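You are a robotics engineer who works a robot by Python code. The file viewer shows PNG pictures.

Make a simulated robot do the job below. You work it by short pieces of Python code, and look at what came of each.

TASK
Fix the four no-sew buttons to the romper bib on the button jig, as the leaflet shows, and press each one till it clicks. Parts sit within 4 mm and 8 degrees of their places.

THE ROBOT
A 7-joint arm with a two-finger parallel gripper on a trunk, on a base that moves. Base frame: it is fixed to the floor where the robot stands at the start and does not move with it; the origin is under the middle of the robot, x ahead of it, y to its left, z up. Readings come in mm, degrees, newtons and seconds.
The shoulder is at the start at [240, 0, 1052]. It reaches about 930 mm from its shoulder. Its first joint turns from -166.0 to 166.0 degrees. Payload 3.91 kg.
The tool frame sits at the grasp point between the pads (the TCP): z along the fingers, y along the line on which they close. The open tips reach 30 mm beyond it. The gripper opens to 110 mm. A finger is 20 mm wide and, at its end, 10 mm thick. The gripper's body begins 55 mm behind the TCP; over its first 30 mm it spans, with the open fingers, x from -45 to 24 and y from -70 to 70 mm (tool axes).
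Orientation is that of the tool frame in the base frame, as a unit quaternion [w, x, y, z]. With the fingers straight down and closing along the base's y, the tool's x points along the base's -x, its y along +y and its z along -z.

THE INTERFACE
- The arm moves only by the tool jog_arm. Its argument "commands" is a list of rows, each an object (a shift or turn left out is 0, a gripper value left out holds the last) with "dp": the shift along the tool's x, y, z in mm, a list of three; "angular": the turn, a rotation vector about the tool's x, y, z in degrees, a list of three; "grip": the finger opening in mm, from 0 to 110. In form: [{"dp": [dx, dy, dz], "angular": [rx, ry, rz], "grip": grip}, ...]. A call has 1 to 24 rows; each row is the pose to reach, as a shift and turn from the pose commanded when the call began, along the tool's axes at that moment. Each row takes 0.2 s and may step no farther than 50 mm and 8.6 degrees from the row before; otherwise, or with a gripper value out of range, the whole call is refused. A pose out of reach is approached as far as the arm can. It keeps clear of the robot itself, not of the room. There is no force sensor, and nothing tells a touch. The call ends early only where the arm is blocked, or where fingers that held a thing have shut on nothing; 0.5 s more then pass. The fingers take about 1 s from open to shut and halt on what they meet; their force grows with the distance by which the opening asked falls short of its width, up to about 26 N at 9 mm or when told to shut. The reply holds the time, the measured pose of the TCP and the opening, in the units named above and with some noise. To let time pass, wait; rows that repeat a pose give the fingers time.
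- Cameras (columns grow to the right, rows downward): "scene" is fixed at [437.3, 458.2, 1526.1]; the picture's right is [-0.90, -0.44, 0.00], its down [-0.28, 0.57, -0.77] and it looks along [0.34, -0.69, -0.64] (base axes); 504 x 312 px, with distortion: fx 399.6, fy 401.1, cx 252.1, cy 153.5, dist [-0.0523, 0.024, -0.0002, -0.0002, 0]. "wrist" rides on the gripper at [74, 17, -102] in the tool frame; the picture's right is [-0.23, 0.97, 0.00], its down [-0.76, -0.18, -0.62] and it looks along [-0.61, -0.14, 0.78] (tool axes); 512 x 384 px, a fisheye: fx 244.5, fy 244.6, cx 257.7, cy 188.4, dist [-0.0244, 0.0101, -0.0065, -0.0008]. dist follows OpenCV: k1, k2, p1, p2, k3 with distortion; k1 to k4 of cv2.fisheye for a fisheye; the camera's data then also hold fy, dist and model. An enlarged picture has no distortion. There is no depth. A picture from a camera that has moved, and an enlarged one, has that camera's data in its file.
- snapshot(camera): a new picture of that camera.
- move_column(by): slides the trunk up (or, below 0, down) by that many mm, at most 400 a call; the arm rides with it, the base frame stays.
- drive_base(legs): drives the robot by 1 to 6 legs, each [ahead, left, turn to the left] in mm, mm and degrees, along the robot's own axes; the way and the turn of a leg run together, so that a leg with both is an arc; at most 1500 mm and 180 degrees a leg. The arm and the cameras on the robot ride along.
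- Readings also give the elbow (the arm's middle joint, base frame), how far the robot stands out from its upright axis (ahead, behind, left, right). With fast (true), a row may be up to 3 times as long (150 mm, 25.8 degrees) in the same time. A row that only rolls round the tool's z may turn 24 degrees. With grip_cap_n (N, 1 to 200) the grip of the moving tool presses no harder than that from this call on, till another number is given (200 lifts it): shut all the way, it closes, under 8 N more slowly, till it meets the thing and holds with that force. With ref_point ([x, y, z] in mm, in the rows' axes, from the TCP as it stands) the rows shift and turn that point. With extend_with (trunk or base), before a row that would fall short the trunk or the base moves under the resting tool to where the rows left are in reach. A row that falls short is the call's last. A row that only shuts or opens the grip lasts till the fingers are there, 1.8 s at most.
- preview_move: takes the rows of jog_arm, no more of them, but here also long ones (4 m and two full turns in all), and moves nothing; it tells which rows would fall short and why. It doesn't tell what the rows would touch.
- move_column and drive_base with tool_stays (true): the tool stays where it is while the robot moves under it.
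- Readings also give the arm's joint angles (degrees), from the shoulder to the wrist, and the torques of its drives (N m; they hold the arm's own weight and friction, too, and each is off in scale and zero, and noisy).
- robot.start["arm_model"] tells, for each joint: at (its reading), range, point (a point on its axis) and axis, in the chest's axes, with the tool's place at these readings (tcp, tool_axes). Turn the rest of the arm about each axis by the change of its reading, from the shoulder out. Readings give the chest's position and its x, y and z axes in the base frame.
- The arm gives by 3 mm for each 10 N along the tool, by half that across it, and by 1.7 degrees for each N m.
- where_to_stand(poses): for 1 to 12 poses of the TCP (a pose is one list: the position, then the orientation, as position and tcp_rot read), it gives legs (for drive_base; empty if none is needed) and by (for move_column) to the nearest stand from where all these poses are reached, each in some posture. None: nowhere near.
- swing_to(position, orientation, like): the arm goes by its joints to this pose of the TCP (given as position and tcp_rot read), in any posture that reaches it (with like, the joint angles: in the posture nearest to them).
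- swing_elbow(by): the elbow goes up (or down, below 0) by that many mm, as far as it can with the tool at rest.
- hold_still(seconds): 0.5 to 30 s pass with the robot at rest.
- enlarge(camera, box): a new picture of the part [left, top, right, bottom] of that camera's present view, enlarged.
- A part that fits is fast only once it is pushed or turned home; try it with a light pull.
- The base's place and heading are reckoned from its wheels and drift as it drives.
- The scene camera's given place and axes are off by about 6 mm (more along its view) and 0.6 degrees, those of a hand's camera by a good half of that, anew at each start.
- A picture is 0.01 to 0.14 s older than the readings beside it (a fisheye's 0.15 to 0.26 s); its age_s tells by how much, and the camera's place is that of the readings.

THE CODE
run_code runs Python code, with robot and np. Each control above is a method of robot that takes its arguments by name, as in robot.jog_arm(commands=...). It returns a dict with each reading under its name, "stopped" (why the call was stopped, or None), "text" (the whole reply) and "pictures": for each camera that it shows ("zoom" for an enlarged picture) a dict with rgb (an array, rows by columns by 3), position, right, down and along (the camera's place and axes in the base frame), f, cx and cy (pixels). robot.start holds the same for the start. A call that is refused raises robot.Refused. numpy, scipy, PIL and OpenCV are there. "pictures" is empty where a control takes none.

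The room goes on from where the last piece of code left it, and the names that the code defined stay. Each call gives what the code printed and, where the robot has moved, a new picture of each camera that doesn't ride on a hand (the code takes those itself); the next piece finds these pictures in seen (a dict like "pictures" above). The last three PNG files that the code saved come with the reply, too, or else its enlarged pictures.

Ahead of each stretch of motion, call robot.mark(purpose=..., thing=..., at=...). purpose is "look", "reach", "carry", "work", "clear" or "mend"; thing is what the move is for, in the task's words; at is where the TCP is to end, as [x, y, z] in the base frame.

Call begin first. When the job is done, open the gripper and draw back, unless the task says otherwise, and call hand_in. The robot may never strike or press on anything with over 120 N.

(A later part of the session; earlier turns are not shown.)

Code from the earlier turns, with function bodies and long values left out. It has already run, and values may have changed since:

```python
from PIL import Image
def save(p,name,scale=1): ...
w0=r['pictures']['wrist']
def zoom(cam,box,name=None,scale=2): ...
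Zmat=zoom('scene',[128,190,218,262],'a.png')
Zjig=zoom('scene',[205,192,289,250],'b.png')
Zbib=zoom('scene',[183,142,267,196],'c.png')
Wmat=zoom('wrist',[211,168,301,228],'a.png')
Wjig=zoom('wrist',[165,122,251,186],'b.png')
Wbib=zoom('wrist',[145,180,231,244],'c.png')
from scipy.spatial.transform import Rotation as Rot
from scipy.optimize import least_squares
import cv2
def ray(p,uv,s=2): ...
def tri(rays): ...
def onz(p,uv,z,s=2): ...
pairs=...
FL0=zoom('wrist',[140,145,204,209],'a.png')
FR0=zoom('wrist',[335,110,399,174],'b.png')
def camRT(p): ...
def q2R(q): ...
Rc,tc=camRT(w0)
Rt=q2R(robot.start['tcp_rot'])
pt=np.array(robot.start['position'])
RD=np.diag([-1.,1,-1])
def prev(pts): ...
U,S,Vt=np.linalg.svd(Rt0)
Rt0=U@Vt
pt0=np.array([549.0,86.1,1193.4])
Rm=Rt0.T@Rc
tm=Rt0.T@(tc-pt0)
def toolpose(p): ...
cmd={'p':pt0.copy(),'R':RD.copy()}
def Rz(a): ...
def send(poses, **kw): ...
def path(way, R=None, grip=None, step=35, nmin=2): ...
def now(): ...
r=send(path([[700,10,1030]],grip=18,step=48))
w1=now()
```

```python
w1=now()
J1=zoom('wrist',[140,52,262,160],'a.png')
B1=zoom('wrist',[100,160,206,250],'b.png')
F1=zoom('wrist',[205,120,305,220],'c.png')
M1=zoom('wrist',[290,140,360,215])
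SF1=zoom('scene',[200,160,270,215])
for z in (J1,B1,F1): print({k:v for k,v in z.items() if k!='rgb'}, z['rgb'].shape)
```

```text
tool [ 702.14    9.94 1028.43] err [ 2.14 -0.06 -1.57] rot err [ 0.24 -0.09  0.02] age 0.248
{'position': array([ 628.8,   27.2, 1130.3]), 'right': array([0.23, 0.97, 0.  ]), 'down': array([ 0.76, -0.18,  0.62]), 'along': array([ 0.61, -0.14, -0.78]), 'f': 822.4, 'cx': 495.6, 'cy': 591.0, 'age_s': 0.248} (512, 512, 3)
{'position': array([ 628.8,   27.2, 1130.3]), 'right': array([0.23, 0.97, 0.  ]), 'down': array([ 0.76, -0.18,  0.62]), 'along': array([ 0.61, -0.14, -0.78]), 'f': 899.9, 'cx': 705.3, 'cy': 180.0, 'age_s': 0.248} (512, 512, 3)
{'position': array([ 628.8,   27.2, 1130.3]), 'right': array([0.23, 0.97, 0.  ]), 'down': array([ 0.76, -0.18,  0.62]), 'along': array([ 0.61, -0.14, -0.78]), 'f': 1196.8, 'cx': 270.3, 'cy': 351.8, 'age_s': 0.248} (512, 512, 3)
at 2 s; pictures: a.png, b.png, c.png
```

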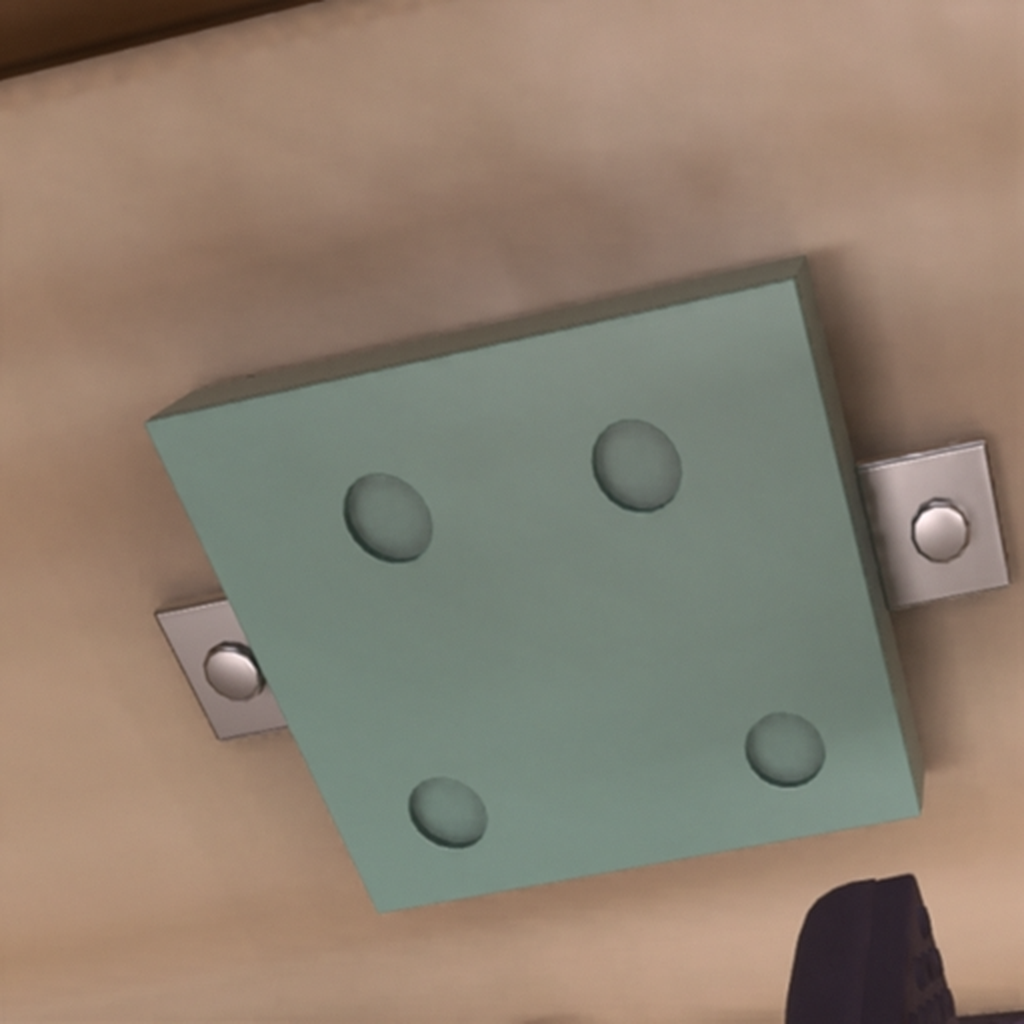

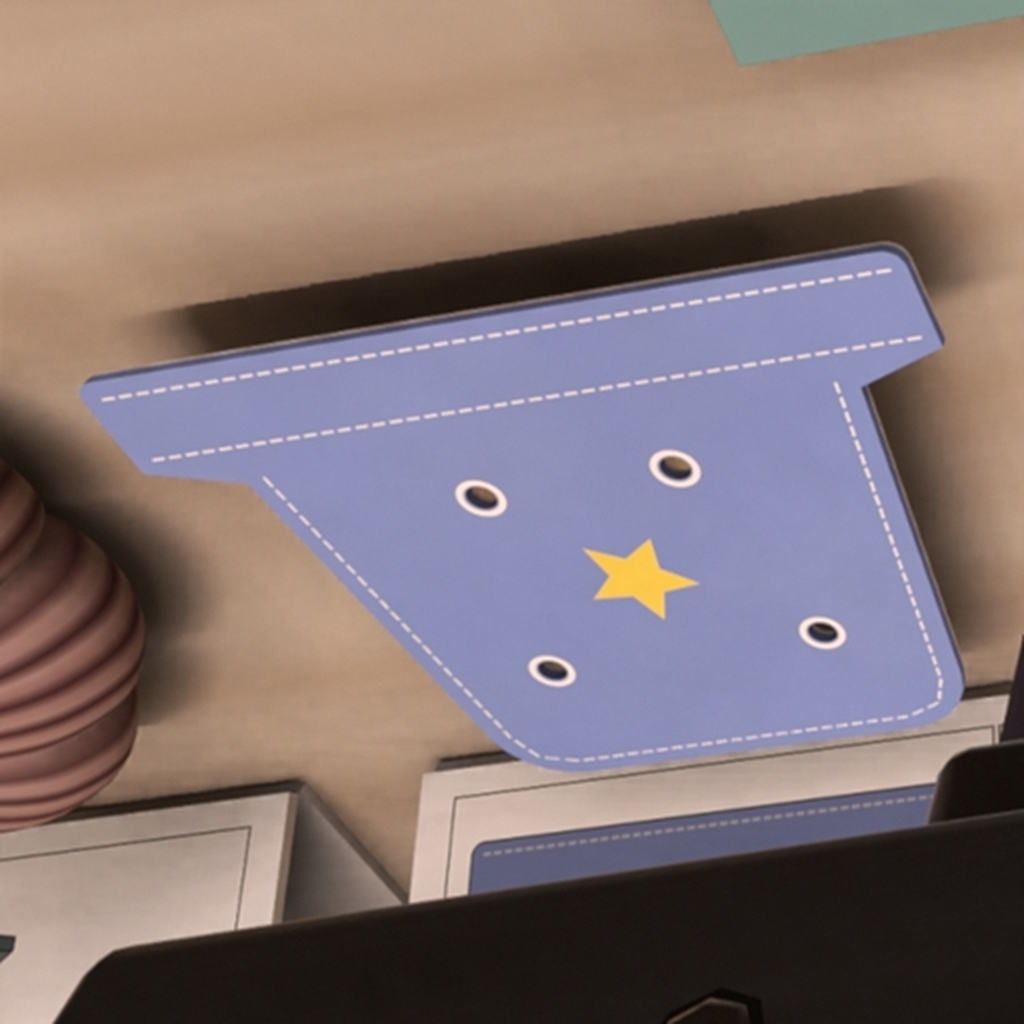

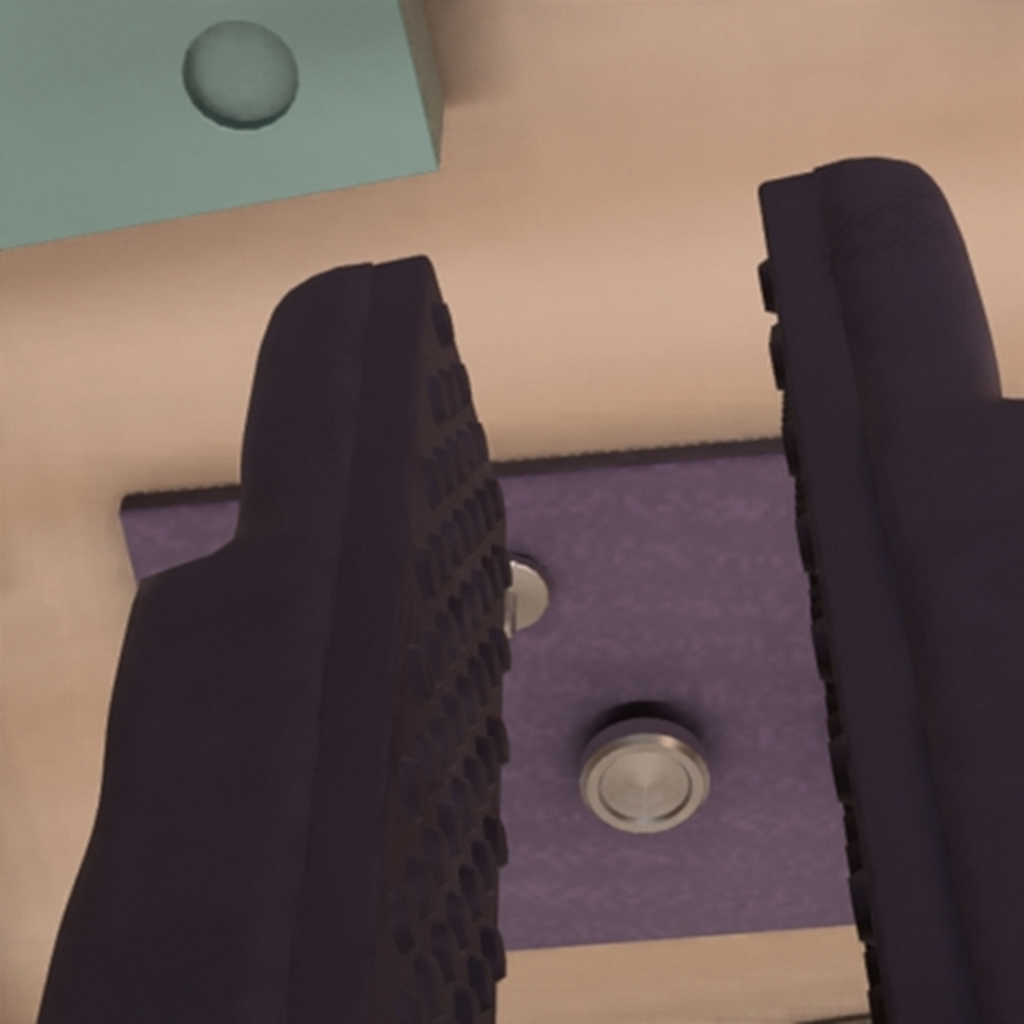

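```python
from scipy.ndimage import map_coordinates, gaussian_filter
def proj(p,X,RT=None):
    R,t=RT if RT is not None else camRT(p)
    c=(np.asarray(X,float)-t)@R
    return np.stack([p['cx']+p['f']*c[...,0]/c[...,2],p['cy']+p['f']*c[...,1]/c[...,2]],-1)
def backz(p,uv,z,RT=None):
    R,t=RT if RT is not None else camRT(p)
    uv=np.asarray(uv,float)
    d=np.stack([(uv[...,0]-p['cx'])/p['f'],(uv[...,1]-p['cy'])/p['f'],np.ones(uv.shape[:-1])],-1)@R.T
    return t+d*((z-t[2])/d[...,2])[...,None]
def px(uv): return (np.asarray(uv,float)+0.5)/2-0.5
def samp(p,uv):
    if '_f' not in p: p['_f']=gaussian_filter(p['rgb'].astype(float),(0.6,0.6,0))
    return np.stack([map_coordinates(p['_f'][...,c],[uv[...,1],uv[...,0]],order=1,mode='nearest') for c in range(3)],-1)
def edges(p,pts,nrm,w=4,sign=0):
    s=np.linspace(-w,w,int(2*w*4)+1)
    I=samp(p,pts[:,None,:]+s[None,:,None]*nrm[:,None,:])
    G=np.gradient(gaussian_filter(I,(0,2,0),mode='nearest'),axis=1)
    g=np.linalg.norm(G,axis=2) if sign==0 else sign*G.sum(2)
    k=np.clip(g.argmax(1),1,len(s)-2);i=np.arange(len(k))
    den=g[i,k-1]-2*g[i,k]+g[i,k+1]
    off=np.clip(0.5*(g[i,k-1]-g[i,k+1])/np.where(np.abs(den)<1e-9,1,den),-1,1)
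    return pts+(s[k]+off*(s[1]-s[0]))[:,None]*nrm,g[i,k]
def fitline(p,a,b,w=3,f0=0.05,f1=0.95,sign=0):
    a=np.array(a,float);b=np.array(b,float)
    d=(b-a)/np.linalg.norm(b-a);n=np.array([-d[1],d[0]])
    pts=a+np.linspace(f0,f1,60)[:,None]*(b-a)
    e,g=edges(p,pts,np.tile(n,(60,1)),w,sign)
    u=(e-a)@d;v=(e-a)@n
    c=least_squares(lambda c:c[0]+c[1]*u-v,[np.median(v),0],loss='cauchy',f_scale=0.25).x
    p0=a+n*c[0];p1=p0+(d+n*c[1])*100
    return np.cross(np.r_[p0,1],np.r_[p1,1])
def isect(l1,l2):
    x=np.cross(l1,l2);return x[:2]/x[2]
def fitcirc(p,C,r,sign=0,w=3,RT=None,ang=(0,360),fixr=False,it=2,ret=False):
    C=np.array(C,float)
    th=np.radians(np.linspace(ang[0],ang[1],72,endpoint=False));u=np.stack([np.cos(th),np.sin(th),0*th],1)
    for k in range(it):
        pts=proj(p,C+r*u,RT);n=proj(p,C+(r+0.1)*u,RT)-pts;n/=np.linalg.norm(n,axis=1)[:,None]
        e,g=edges(p,pts,n,w if k==0 else min(w,2.5),sign)
        E=backz(p,e,C[2],RT)
        f=lambda c:np.r_[np.hypot(E[:,0]-c[0],E[:,1]-c[1])-(r if fixr else c[2]),(c[2]-r)*1e-3]
        o=least_squares(f,[C[0],C[1],r],loss='soft_l1',f_scale=0.08)
        o=least_squares(f,o.x,loss='cauchy',f_scale=0.08)
        C[:2]=o.x[:2]; r=r if fixr else o.x[2]
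    if ret: return C,r,np.median(np.abs(o.fun)),e
    return C,r,np.median(np.abs(o.fun))
OBS=[]  # (station, name, normalized xy, sigma)
ST={'w0':toolpose(w0),'w1':toolpose(w1)}
def addobs(st,name,p,uv,sig=0.3):
    OBS.append((st,name,np.array([(uv[0]-p['cx'])/p['f'],(uv[1]-p['cy'])/p['f']]),sig/p['f']))
def addcirc(st,name,p,uv2,z,r,sign=0,sig=0.3,w=3):
    C,rr,e=fitcirc(p,backz(p,px(uv2),z),r,sign,w)
    print(st,name,C,round(rr,2),round(e,3)); addobs(st,name,p,proj(p,C),sig)
for st,p,L in (('s',Zjig,[(481,129),(663,242),(571,377),(336,322)]),('w0',Wjig,[(404,719),(364,492),(579,454),(708,669)]),('w1',J1,[(448,812),(388,517),(637,465),(785,749)])):
    for i,uv in enumerate(L): addcirc(st,'p%d'%(i+1),p,uv,871,6.75,1)
for st,p,L in (('s',Zbib,[(433,147),(598,240),(502,350),(285,306)]),('w0',Wbib,[None,None,(499,444),(618,587)]),('w1',B1,[(552,671),(481,498),(675,468),(822,633)])):
    for i,uv in enumerate(L):
        if uv: addcirc(st,'h%d'%(i+1),p,uv,877,4.6,-1,w=2)
def addquad(st,pre,p,L,use=(0,1,2,3),fr={}):
    L=[px(u) for u in L]
    ls=[fitline(p,L[i],L[(i+1)%4],2,*fr.get(i,(0.05,0.95))) for i in range(4)]
    for i in use:
        c=isect(ls[i-1],ls[i]);print(st,pre,i+1,c-L[i]);addobs(st,pre+str(i+1),p,c,0.4)
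addquad('w0','j',Wjig,[(337,801),(165,423),(710,324),(831,721)])
addquad('w1','j',J1,[(381,912),(146,423),(795,279),(921,815)])
addquad('s','j',Zjig,[(462,44),(815,182),(590,521),(216,362)],use=(0,2,3),fr={0:(0.05,0.85),1:(0.25,0.95)})
for k in ('m1','m2','m3','m4','tA','tB','tC','tD','tAtip','tBtip','tCtip','tDtip','c1','c2','c3','c4','j3b','j4b'):
    a,ua,b,ub=pairs[k];addobs('s',k,a,px(ua),0.8);addobs('w0',k,b,px(ub),0.8)
addobs('w1','m2',F1,px((119,512)),0.8);addobs('w1','c2',F1,px((645,786)),0.8);addobs('w1','j3b',J1,px((805,256)),0.8)
FO=[] # finger obs: (sx,sy,grip,normalized)
def addf(p,uv,sx,sy,g,sig=1.0):
    uv=px(uv);FO.append((sx,sy,g,np.array([(uv[0]-p['cx'])/p['f'],(uv[1]-p['cy'])/p['f']]),sig/p['f']))
addf(FL0,(620,268),1,-1,110);addf(FL0,(797,607),-1,-1,110);addf(FR0,(293,318),1,1,110);addf(FR0,(279,675),-1,1,110)
addf(F1,(429,253),1,-1,18);addf(F1,(756,185),1,1,18)
LEVEL=[['p1','p2','p3','p4','j1','j2','j3','j4'],['m1','m2','m3','m4'],['tA','tB','tC','tD'],['tAtip','tBtip','tCtip','tDtip'],['c1','c2','c3','c4'],['h1','h2','h3','h4'],['j3b','j4b']]
CAL={}
def bundle(sp=0.6,sr=0.12,verbose=True):
    names=sorted({o[1] for o in OBS});sts=list(ST)
    Rs,ts=camRT(Zjig)
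    def cams(x):
        Rmm=Rm@Rot.from_rotvec(np.radians(x[3:6])).as_matrix();tmm=tm+x[0:3]
        c={'s':(Rs@Rot.from_rotvec(np.radians(x[9:12])).as_matrix(),ts+x[6:9])}
        for i,s in enumerate(sts):
            d=x[15+6*i:21+6*i];R=Rot.from_rotvec(np.radians(d[3:])).as_matrix()@ST[s][0];t=ST[s][1]+d[:3]
            c[s]=(R@Rmm,t+R@tmm)
        return c,Rmm,tmm
    n0=15+6*len(sts)
    x0=np.zeros(n0+3*len(names));c,_,_=cams(x0)
    for i,n in enumerate(names):
        if n in CAL.get('P',{}): x0[n0+3*i:n0+3*i+3]=CAL['P'][n];continue
        o=[o for o in OBS if o[1]==n][0];R,t=c[o[0]];d=R@np.r_[o[2],1];x0[n0+3*i:n0+3*i+3]=t+d*(868-t[2])/d[2]
    idx={n:i for i,n in enumerate(names)}
    def f(x):
        c,Rmm,tmm=cams(x);P=x[n0:].reshape(-1,3);res=[]
        for s,n,u,sg in OBS:
            R,t=c[s];q=(P[idx[n]]-t)@R;res+=list((q[:2]/q[2]-u)/sg)
        for sx,sy,g,u,sg in FO:
            q=(np.array([sx*(9.7+x[12]),sy*(g/2+0.5+x[13]),30+x[14]])-tmm)@Rmm;res+=list((q[:2]/q[2]-u)/sg)
        res+=list(x[0:3]/3.5)+list(x[3:6]/0.35)+list(x[6:9]/7)+list(x[9:12]/0.6)+[x[12]/0.5,x[13]/0.5,x[14]/0.2]
        for i in range(len(sts)):
            d=x[15+6*i:21+6*i];res+=list(d[:3]/sp)+list(d[3:]/sr)
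        for L in LEVEL:
            z=np.array([P[idx[n],2] for n in L if n in idx]);res+=list((z-z.mean())/0.03)
        return np.array(res)
    o=least_squares(f,x0,loss='soft_l1',f_scale=2.0,x_scale='jac');x=o.x
    c,Rmm,tmm=cams(x)
    CAL.update(P={n:x[n0+3*i:n0+3*i+3] for i,n in enumerate(names)},c=c,Rm=Rmm,tm=tmm,fing=x[12:15])
    cov=np.linalg.inv(o.jac.T@o.jac);sd=np.sqrt(np.diag(cov))
    print('mount',x[:6],'sd',sd[:6],'scene',x[6:12],'fing',x[12:15],'cost',o.cost)
    for i,s in enumerate(sts): print(s,x[15+6*i:21+6*i],'tool',ST[s][1]+x[15+6*i:18+6*i])
    if verbose:
        for i,n in enumerate(names): print(n,CAL['P'][n],sd[n0+3*i:n0+3*i+3])
    r=o.fun
    print('big',[(OBS[i][0],OBS[i][1],r[2*i:2*i+2].round(1)) for i in range(len(OBS)) if np.abs(r[2*i:2*i+2]).max()>2.5])
    print('fing res',r[2*len(OBS):2*len(OBS)+2*len(FO)])
bundle()
```

```text
s p1 [722.8  -88.79 871.  ] 6.6 0.037
s p2 [675.73 -77.09 871.  ] 6.61 0.035
s p3 [677.2  -37.58 871.  ] 6.61 0.031
s p4 [725.08 -29.58 871.  ] 6.6 0.026
w0 p1 [726.92 -92.13 871.  ] 6.75 0.023
w0 p2 [678.93 -80.04 871.  ] 6.74 0.018
w0 p3 [680.49 -39.73 871.  ] 6.76 0.024
w0 p4 [729.34 -31.69 871.  ] 6.74 0.027
w1 p1 [730.29 -90.94 871.  ] 6.63 0.021
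w1 p2 [683.14 -78.99 871.  ] 6.65 0.022
w1 p3 [684.7  -39.43 871.  ] 6.69 0.021
w1 p4 [732.66 -31.53 871.  ] 6.65 0.024
s h1 [ 856.55 -206.81  877.  ] 4.63 0.041
s h2 [ 809.47 -195.09  877.  ] 4.62 0.028
s h3 [ 810.95 -155.62  877.  ] 4.63 0.022
s h4 [ 858.73 -147.6   877.  ] 4.63 0.03
w0 h3 [ 816.52 -161.33  877.  ] 4.78 0.058
w0 h4 [ 865.3  -153.34  877.  ] 4.8 0.072
w1 h1 [ 864.77 -210.79  877.  ] 4.72 0.059
w1 h2 [ 817.34 -198.68  877.  ] 4.68 0.044
w1 h3 [ 818.91 -159.03  877.  ] 4.68 0.033
w1 h4 [ 867.1  -151.25  877.  ] 4.7 0.045
w0 j 1 [-0.81  0.52]
w0 j 2 [-1.32 -0.18]
w0 j 3 [-0.33 -0.32]
w0 j 4 [0.19 0.46]
w1 j 1 [-1.19  0.37]
w1 j 2 [-1.02 -0.32]
w1 j 3 [-0.87  0.22]
w1 j 4 [-0.37  0.12]
s j 1 [-0.44 -0.32]
s j 3 [-0.6   0.63]
s j 4 [-0.09 -0.25]
mount [ 0.42 -5.78  3.59  0.23  0.04 -0.02] sd [0.42 0.39 0.4  0.17 0.14 0.06] scene [-2.03 12.34 12.11  0.09  0.09  0.07] fing [ 0.02  0.34 -0.  ] cost 17.163368921194195
w0 [ 0.34  0.09 -0.11  0.05 -0.12  0.06] tool [ 549.34   86.19 1193.29]
w1 [-0.33 -0.16  0.04 -0.01  0.18 -0.02] tool [ 701.82    9.79 1028.47]
c1 [872.4  -63.82 849.7 ] [1.73 1.09 1.7 ]
c2 [859.5  -15.71 849.7 ] [1.68 0.91 1.7 ]
c3 [861.6   25.28 849.7 ] [1.68 0.91 1.7 ]
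c4 [860.84  77.83 849.7 ] [1.69 0.9  1.7 ]
h1 [ 872.53 -226.3   861.04] [1.75 1.56 1.68]
h2 [ 823.34 -213.97  861.04] [1.52 1.47 1.68]
h3 [ 824.95 -172.65  861.04] [1.51 1.29 1.68]
h4 [ 874.92 -164.32  861.04] [1.74 1.3  1.68]
j1 [ 747.93 -122.49  856.03] [1.18 1.02 1.51]
j2 [ 661.52 -119.1   856.03] [0.93 0.98 1.51]
j3 [665.57 -16.26 856.03] [0.89 0.71 1.51]
j3b [665.72 -16.38 835.41] [0.96 0.77 1.67]
j4 [752.   -19.71 856.03] [1.17 0.77 1.51]
j4b [752.46 -19.8  835.41] [1.29 0.88 1.67]
m1 [890.88 -91.21 840.81] [1.86 1.22 1.76]
m2 [799.72 -79.59 840.81] [1.43 1.03 1.76]
m3 [823.53 107.67 840.82] [1.57 0.89 1.76]
m4 [914.88  96.21 840.81] [2.   0.99 1.76]
p1 [ 732.29 -101.4   856.03] [1.11 0.94 1.51]
p2 [683.22 -89.11 856.03] [0.96 0.88 1.51]
p3 [684.82 -47.86 856.03] [0.95 0.77 1.51]
p4 [734.75 -39.54 856.03] [1.11 0.78 1.51]
tA [824.89 -28.73 843.74] [1.55 0.98 1.76]
tAtip [824.25 -28.57 853.74] [1.54 0.96 1.72]
tB [831.8   54.3  843.74] [1.59 0.88 1.76]
tBtip [831.37  54.21 853.74] [1.57 0.86 1.72]
tC [894.27  44.25 843.74] [1.88 0.96 1.76]
tCtip [893.84  44.3  853.74] [1.87 0.94 1.72]
tD [899.69  72.82 843.74] [1.91 0.96 1.76]
tDtip [899.1   72.68 853.74] [1.9  0.94 1.72]
big []
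fing res [ 0.27  0.58 -0.6  -0.23 -0.53 -0.03  0.31  0.53  0.48 -0.22  0.16 -0.85]
at 2 s; pictures: none, as the robot has not moved
```

```python
def settle(s=0.5):
    r=robot.hold_still(seconds=s);print('t',r['clock'],'read',r['position'],r['tcp_rot'],'grip',r['grip_width'],'tau',r['joint torques']);return now()
w1=settle()
J1o,B1o,F1o=J1,B1,F1
J1=zoom('wrist',[140,52,262,160],'a.png')
B1=zoom('wrist',[100,160,206,250],'b.png')
F1=zoom('wrist',[205,120,305,220],'c.png')
```

```text
t 2.5 read [699.7, 11.1, 1029.7] [0.002, -0.001, 1.0, 0.002] grip 17.8 tau [0.86, 15.12, 8.14, -2.7, -0.04, 0.03, 0.07]
tool [ 700.22   11.04 1028.79] err [ 0.22  1.04 -1.21] rot err [ 0.35 -0.25  0.03] age 0.226
at 3 s; pictures: scene, a.png, b.png, c.png
```

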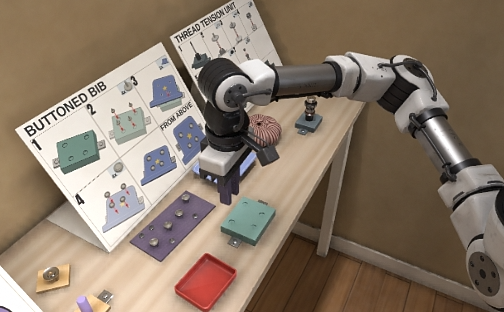

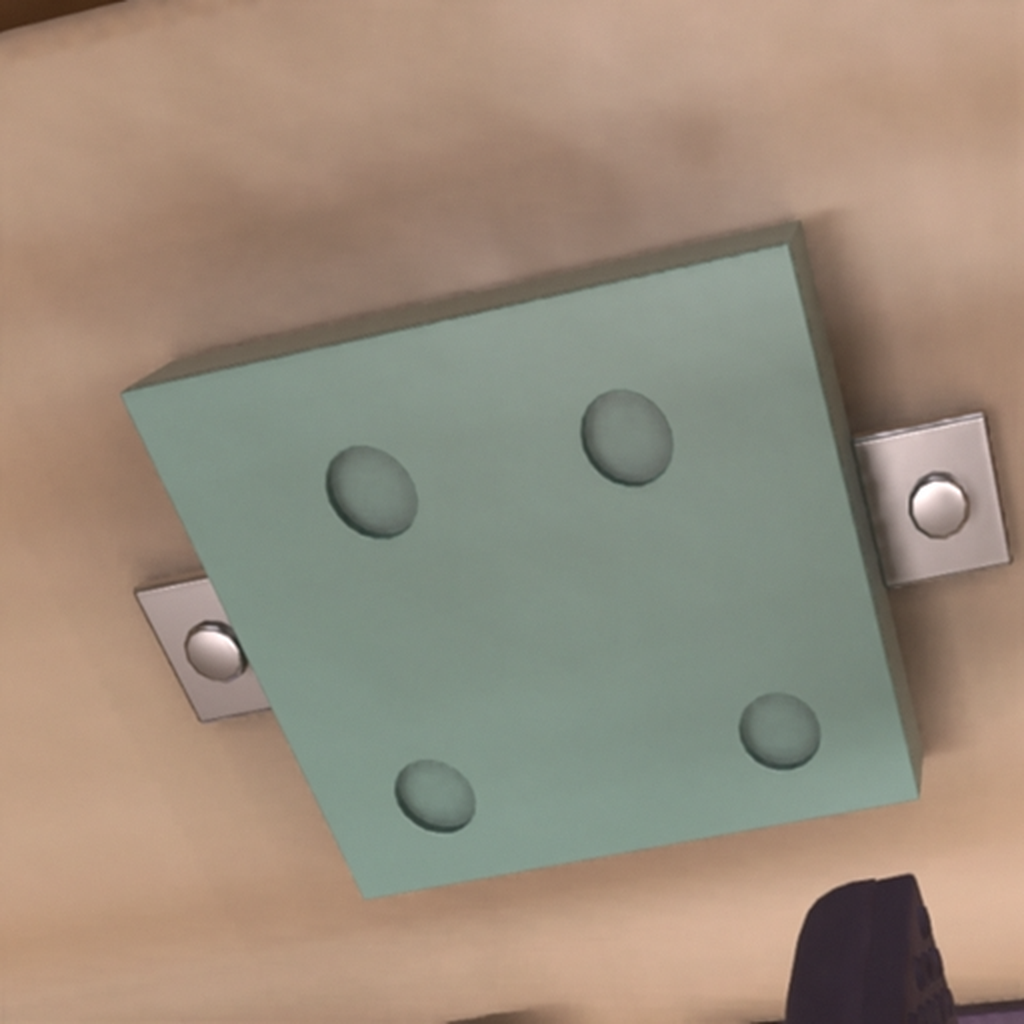

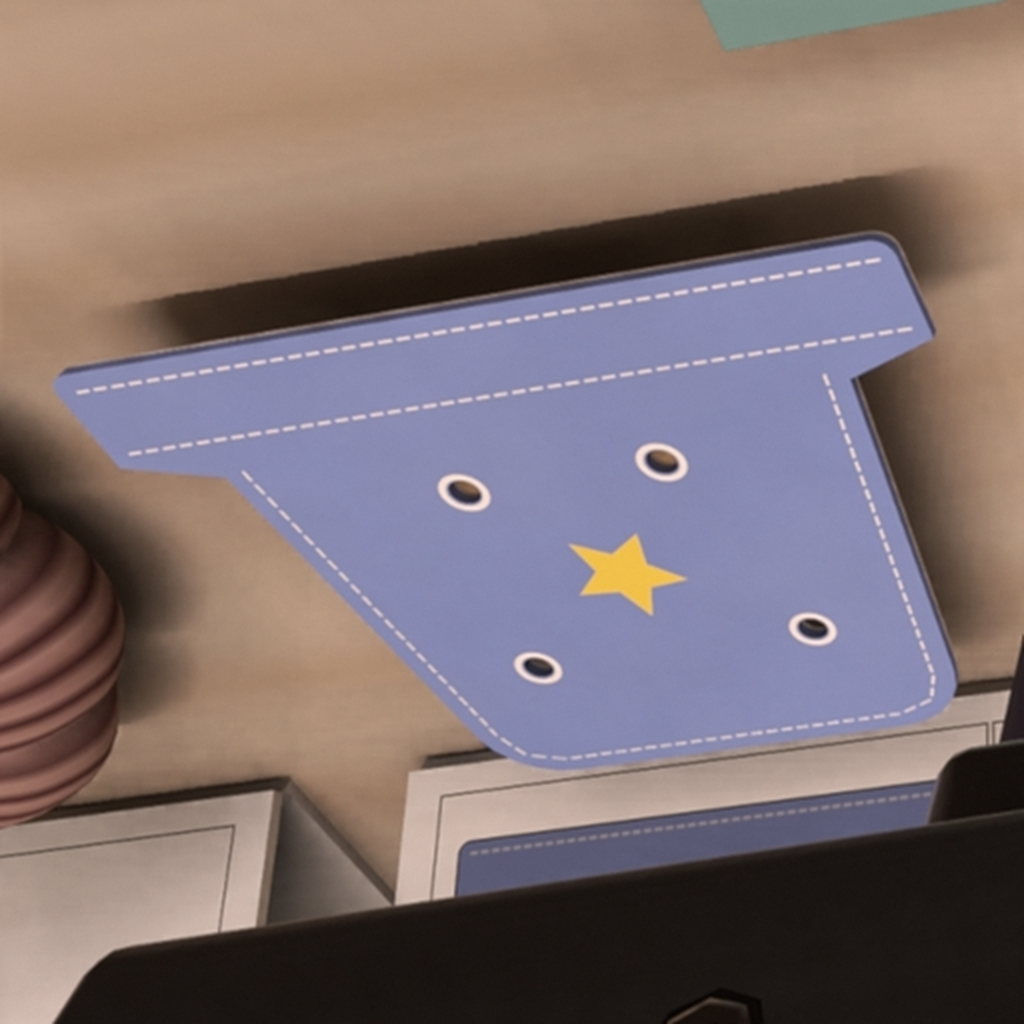

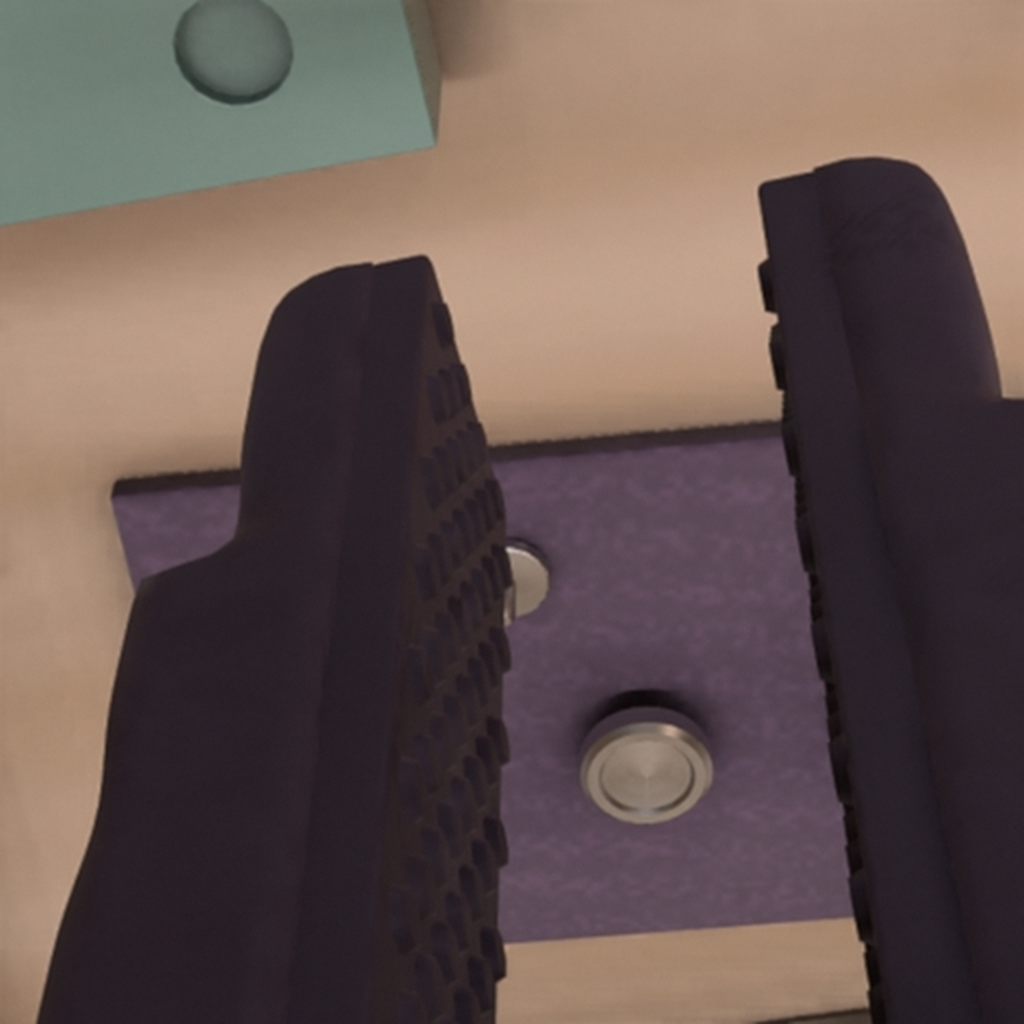

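```python
OBS=[o for o in OBS if o[0]!='w1'];ST['w1']=toolpose(w1)
for i,uv in enumerate([(435,796),(372,492),(627,438),(780,731)]): addcirc('w1','p%d'%(i+1),J1,uv,871,6.75,1)
for i,uv in enumerate([(538,668),(464,493),(662,462),(813,629)]): addcirc('w1','h%d'%(i+1),B1,uv,877,4.7,-1,w=2)
addquad('w1','j',J1,[(366,898),(121,395),(788,245),(918,797)])
addobs('w1','m2',F1,px((110,497)),0.8);addobs('w1','c2',F1,px((647,776)),0.8);addobs('w1','j3b',J1,px((800,221)),0.8)
FO=[(a,b,(17.8 if g==18 else g),u,s) for a,b,g,u,s in FO]
CAL.clear();bundle()
P=CAL['P']
print([np.linalg.norm(P[a]-P[b]) for a,b in (('p1','p4'),('p2','p3'),('h1','h4'),('h2','h3'),('j1','j4'),('j1','j2'))])
for uv in [(120,468),(228,479),(487,749),(520,765),(560,770),(915,722),(945,710),(957,692),(952,670),(851,379),(933,338),(64,374),(870,240)]:
    print(uv,backz(B1,px(uv),P['h1'][2],CAL['c']['w1']))
```

```text
w1 p1 [725.58 -90.46 871.  ] 6.74 0.033
w1 p2 [677.64 -78.33 871.  ] 6.77 0.028
w1 p3 [679.21 -38.1  871.  ] 6.81 0.023
w1 p4 [728.02 -30.05 871.  ] 6.75 0.028
w1 h1 [ 862.1  -212.06  877.  ] 4.78 0.058
w1 h2 [ 813.97 -199.85  877.  ] 4.74 0.033
w1 h3 [ 815.62 -159.6   877.  ] 4.74 0.027
w1 h4 [ 864.56 -151.63  877.  ] 4.76 0.052
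w1 j 1 [-0.96  0.62]
w1 j 2 [-0.45 -0.94]
w1 j 3 [-0.45 -0.4 ]
w1 j 4 [0.27 0.57]
mount [ 0.41 -5.62  3.23  0.29 -0.02 -0.03] sd [0.4  0.39 0.4  0.16 0.14 0.06] scene [-0.33  0.54  4.31  0.05  0.19  0.01] fing [ 0.03  0.46 -0.01] cost 14.013729079162314
w0 [-0.05  0.12 -0.19  0.08 -0.06  0.05] tool [ 548.95   86.22 1193.21]
w1 [ 0.05 -0.12  0.16 -0.05  0.12 -0.03] tool [ 700.27   10.92 1028.95]
c1 [858.2  -58.71 863.48] [1.59 1.03 1.61]
c2 [845.83 -12.16 863.48] [1.54 0.86 1.61]
c3 [847.81  27.51 863.48] [1.55 0.87 1.61]
c4 [847.1   78.35 863.48] [1.55 0.85 1.61]
h1 [ 858.26 -215.91  874.46] [1.62 1.48 1.6 ]
h2 [ 810.73 -204.04  874.46] [1.4 1.4 1.6]
h3 [ 812.32 -164.06  874.46] [1.39 1.22 1.59]
h4 [ 860.61 -155.95  874.46] [1.6  1.23 1.59]
j1 [ 737.79 -115.53  869.82] [1.08 0.97 1.42]
j2 [ 654.23 -112.21  869.82] [0.85 0.93 1.42]
j3 [658.18 -12.67 869.82] [0.82 0.68 1.42]
j3b [658.2  -12.67 850.05] [0.88 0.74 1.57]
j4 [741.74 -15.98 869.82] [1.07 0.73 1.42]
j4b [742.07 -15.99 850.05] [1.18 0.84 1.57]
m1 [876.06 -85.25 854.83] [1.71 1.15 1.67]
m2 [788.   -74.1  854.83] [1.31 0.98 1.67]
m3 [811.08 107.23 854.83] [1.45 0.84 1.67]
m4 [899.33  96.12 854.83] [1.84 0.94 1.67]
p1 [722.68 -95.05 869.82] [1.02 0.89 1.42]
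p2 [675.23 -83.17 869.82] [0.88 0.84 1.42]
p3 [676.79 -43.24 869.82] [0.87 0.74 1.42]
p4 [725.1  -35.19 869.82] [1.01 0.75 1.42]
tA [812.33 -24.79 857.67] [1.42 0.93 1.66]
tAtip [811.73 -24.63 867.35] [1.41 0.92 1.63]
tB [819.04  55.57 857.67] [1.46 0.83 1.66]
tBtip [818.65  55.49 867.35] [1.45 0.82 1.63]
tC [879.39  45.85 857.67] [1.73 0.91 1.66]
tCtip [879.    45.9  867.35] [1.71 0.9  1.63]
tD [884.64  73.5  857.67] [1.76 0.91 1.66]
tDtip [884.1   73.37 867.35] [1.75 0.89 1.63]
big []
fing res [ 0.36  0.6  -0.58 -0.24 -0.57 -0.07  0.43  0.53  0.36 -0.2   0.03 -0.84]
[np.float64(59.90216132741224), np.float64(39.95831362826176), np.float64(60.005437809084206), np.float64(40.01198641968345), np.float64(99.62456464283937), np.float64(83.62321888361888)]
(120, 468) [ 790.27 -263.11  874.46]
(228, 479) [ 797.39 -245.24  874.46]
(487, 749) [ 878.98 -239.9   874.46]
(520, 765) [ 885.45 -235.82  874.46]
(560, 770) [ 889.   -228.26  874.46]
(915, 722) [ 892.22 -147.    874.46]
(945, 710) [ 890.11 -139.33  874.46]
(957, 692) [ 885.39 -134.72  874.46]
(952, 670) [ 878.78 -133.14  874.46]
(851, 379) [ 802.05 -121.28  874.46]
(933, 338) [ 796.75 -103.29  874.46]
(64, 374) [ 768.3  -257.97  874.46]
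(870, 240) [ 774.61 -105.53  874.46]
at 3 s; pictures: none, as the robot has not moved
```

```python
def wcam(p):
    R,t=toolpose(p);return R@CAL['Rm'],t+R@CAL['tm']
def fishpx(w,X):
    R,t=wcam(w);c=(np.array(X,float)-t)@R;r=np.hypot(c[0],c[1]);th=np.arctan2(r,c[2]);k=w['dist']
    thd=th*(1+k[0]*th**2+k[1]*th**4+k[2]*th**6+k[3]*th**8)
    return np.array([w['cx']+w['f']*thd*c[0]/r,w['cy']+w['fy']*thd*c[1]/r])
def wzoom(w,X,h,name=None):
    u=fishpx(w,X);b=[int(max(0,u[0]-h)),int(max(0,u[1]-h)),int(min(512,u[0]+h)),int(min(384,u[1]+h))]
    return zoom('wrist',b,name)
S0=robot.start['pictures']['scene']
def szoom(X,h,name=None):
    u=proj(S0,X,CAL['c']['s']);return zoom('scene',[int(u[0]-h),int(u[1]-h*.62),int(u[0]+h),int(u[1]+h*.62)],name)
def overlay(p,RT,circs,name,scale=2,pts=()):
    im=cv2.resize(p['rgb'],None,fx=scale,fy=scale,interpolation=cv2.INTER_CUBIC)
    th=np.radians(np.arange(0,360,10))
    for C,r,col in circs:
        for u in (proj(p,np.array(C)+r*np.stack([np.cos(th),np.sin(th),0*th],1),RT)+0.5)*scale-0.5:
            cv2.circle(im,(int(u[0]*16),int(u[1]*16)),20,col,-1,cv2.LINE_AA,4)
    for X,col in pts:
        u=(proj(p,X,RT)+0.5)*scale-0.5;cv2.drawMarker(im,(int(round(u[0])),int(round(u[1]))),col,cv2.MARKER_CROSS,10,1)
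    Image.fromarray(im).save(name)
RED,GRN,BLU,YEL=(255,0,0),(0,255,0),(0,120,255),(255,255,0)
robot.mark(purpose='reach',thing='first button tack',at=[817,-25,889])
r=send(path([[817,-25,980],[817,-25,910]],step=45))
w2=settle();save(w2,'a.png',2)
T2=wzoom(w2,P['tA'],36)
overlay(T2,wcam(T2),[(P['tA'],6,RED)],'b.png',pts=[(P['tAtip'],GRN)])
S2=szoom([817,-25,875],30,'c.png')
```

```text
t 4.3 stopped None cmd [817. -25. 910.] read [817.1, -25.2, 909.8] grip 17.8 q [44.9, 95.6, -87.0, 84.3, -84.6, 93.2, -140.3] tau [1.54, 18.74, 8.83, -1.05, -0.09, -0.13, 0.06]
t 4.8 read [816.8, -25.3, 910.1] [0.002, -0.001, 1.0, 0.002] grip 17.8 tau [0.77, 18.56, 8.8, -0.84, 0.02, -0.03, 0.05]
tool [818.55 -24.61 910.75] err [1.55 0.39 0.75] rot err [ 0.29 -0.2   0.05] age 0.225
at 5 s; pictures: scene, a.png, b.png, c.png
```

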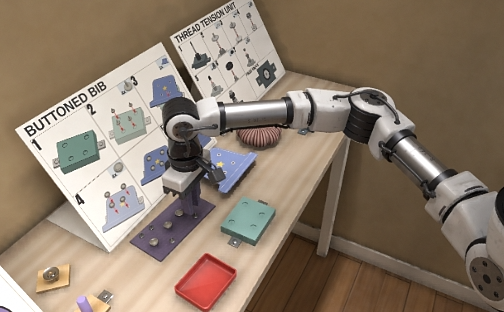

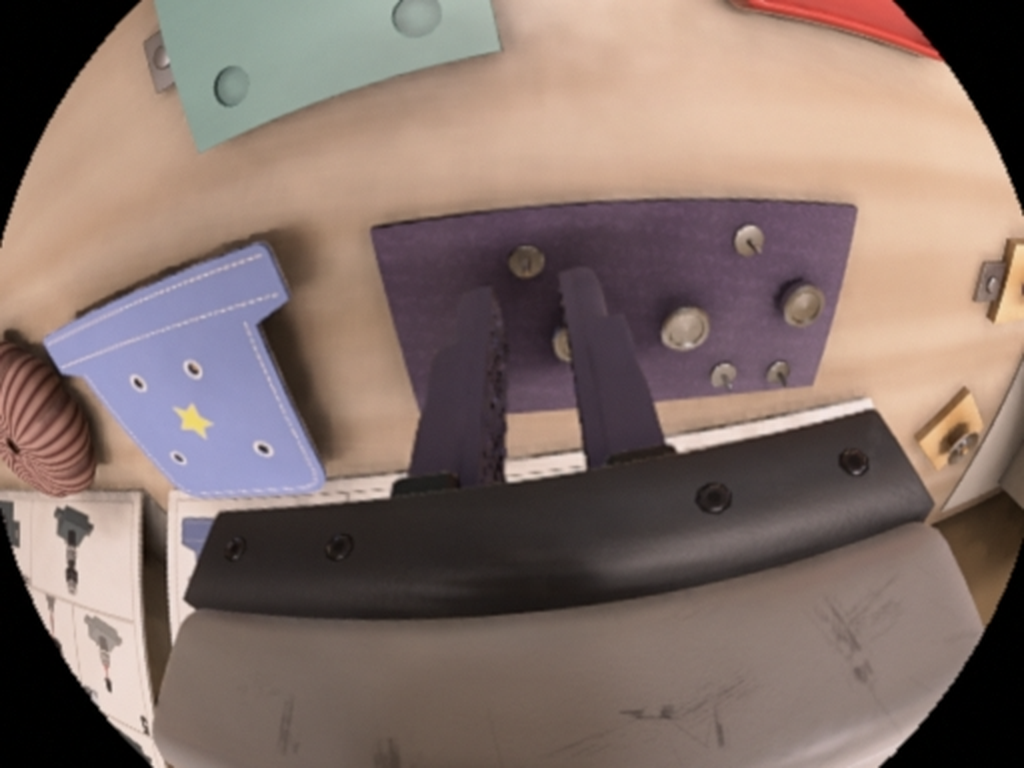

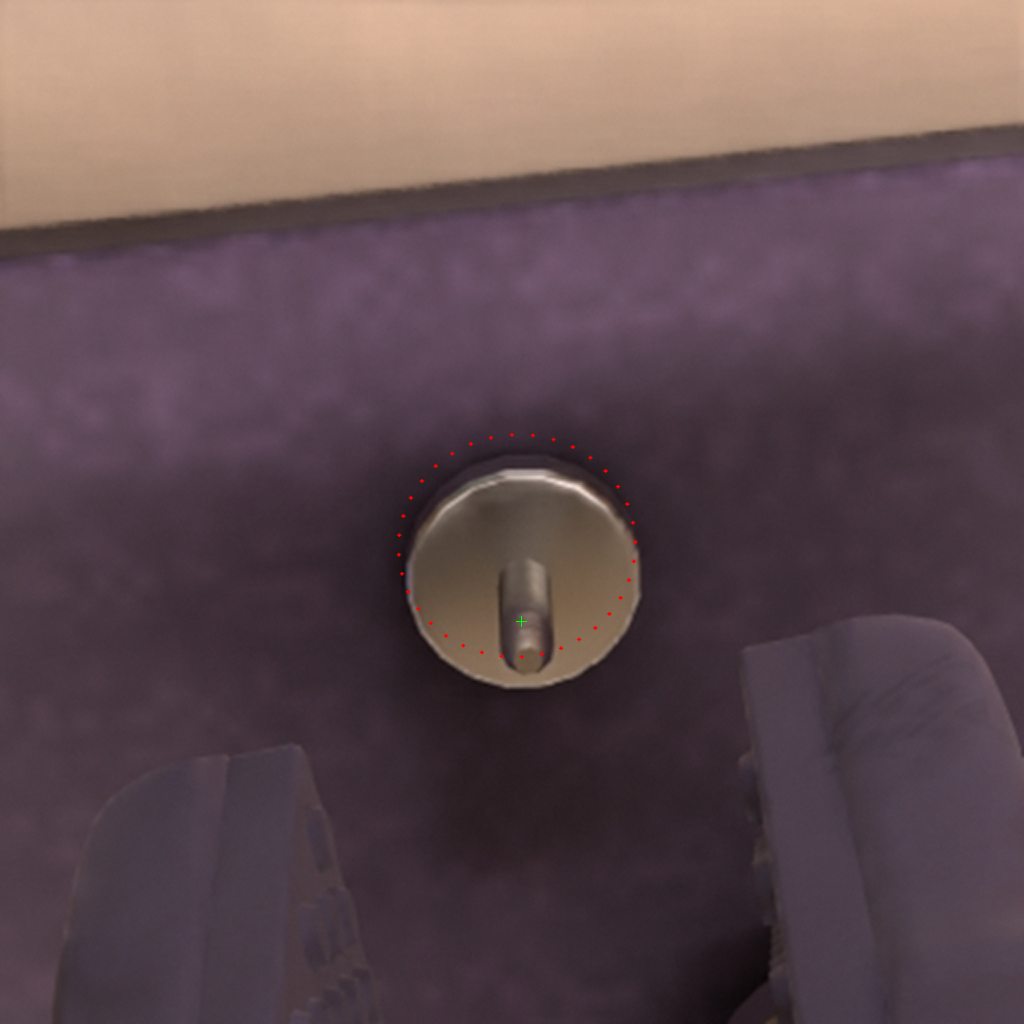

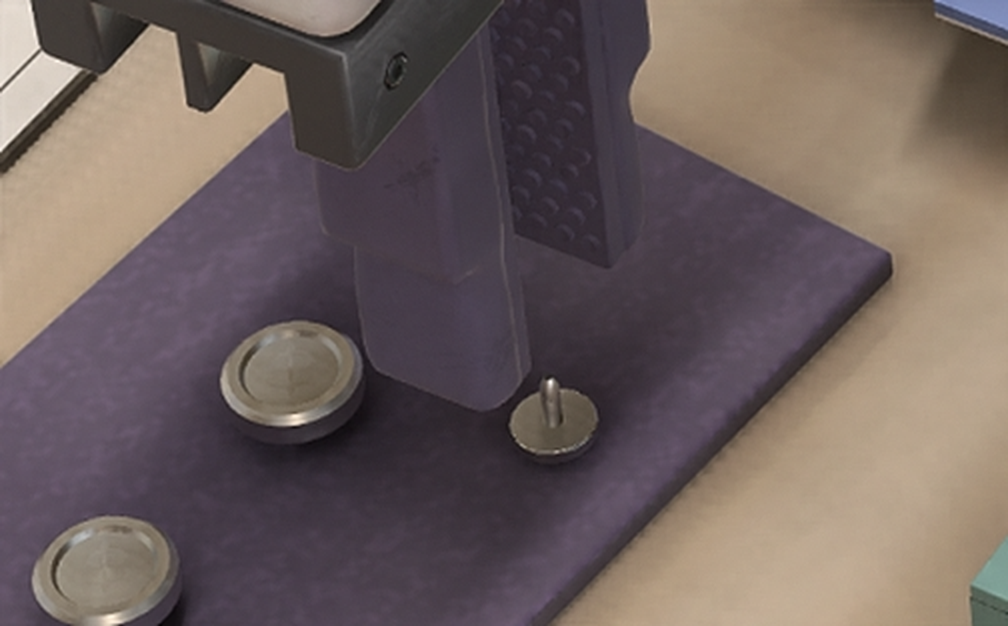

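```python
M2=zoom('wrist',[320,90,436,206],'a.png')
B2=zoom('wrist',[20,112,170,256],'b.png')
J2a=zoom('wrist',[70,0,170,100])
J2b=zoom('wrist',[170,0,300,130],'c.png')
```

```text
at 5 s; pictures: a.png, b.png, c.png
```

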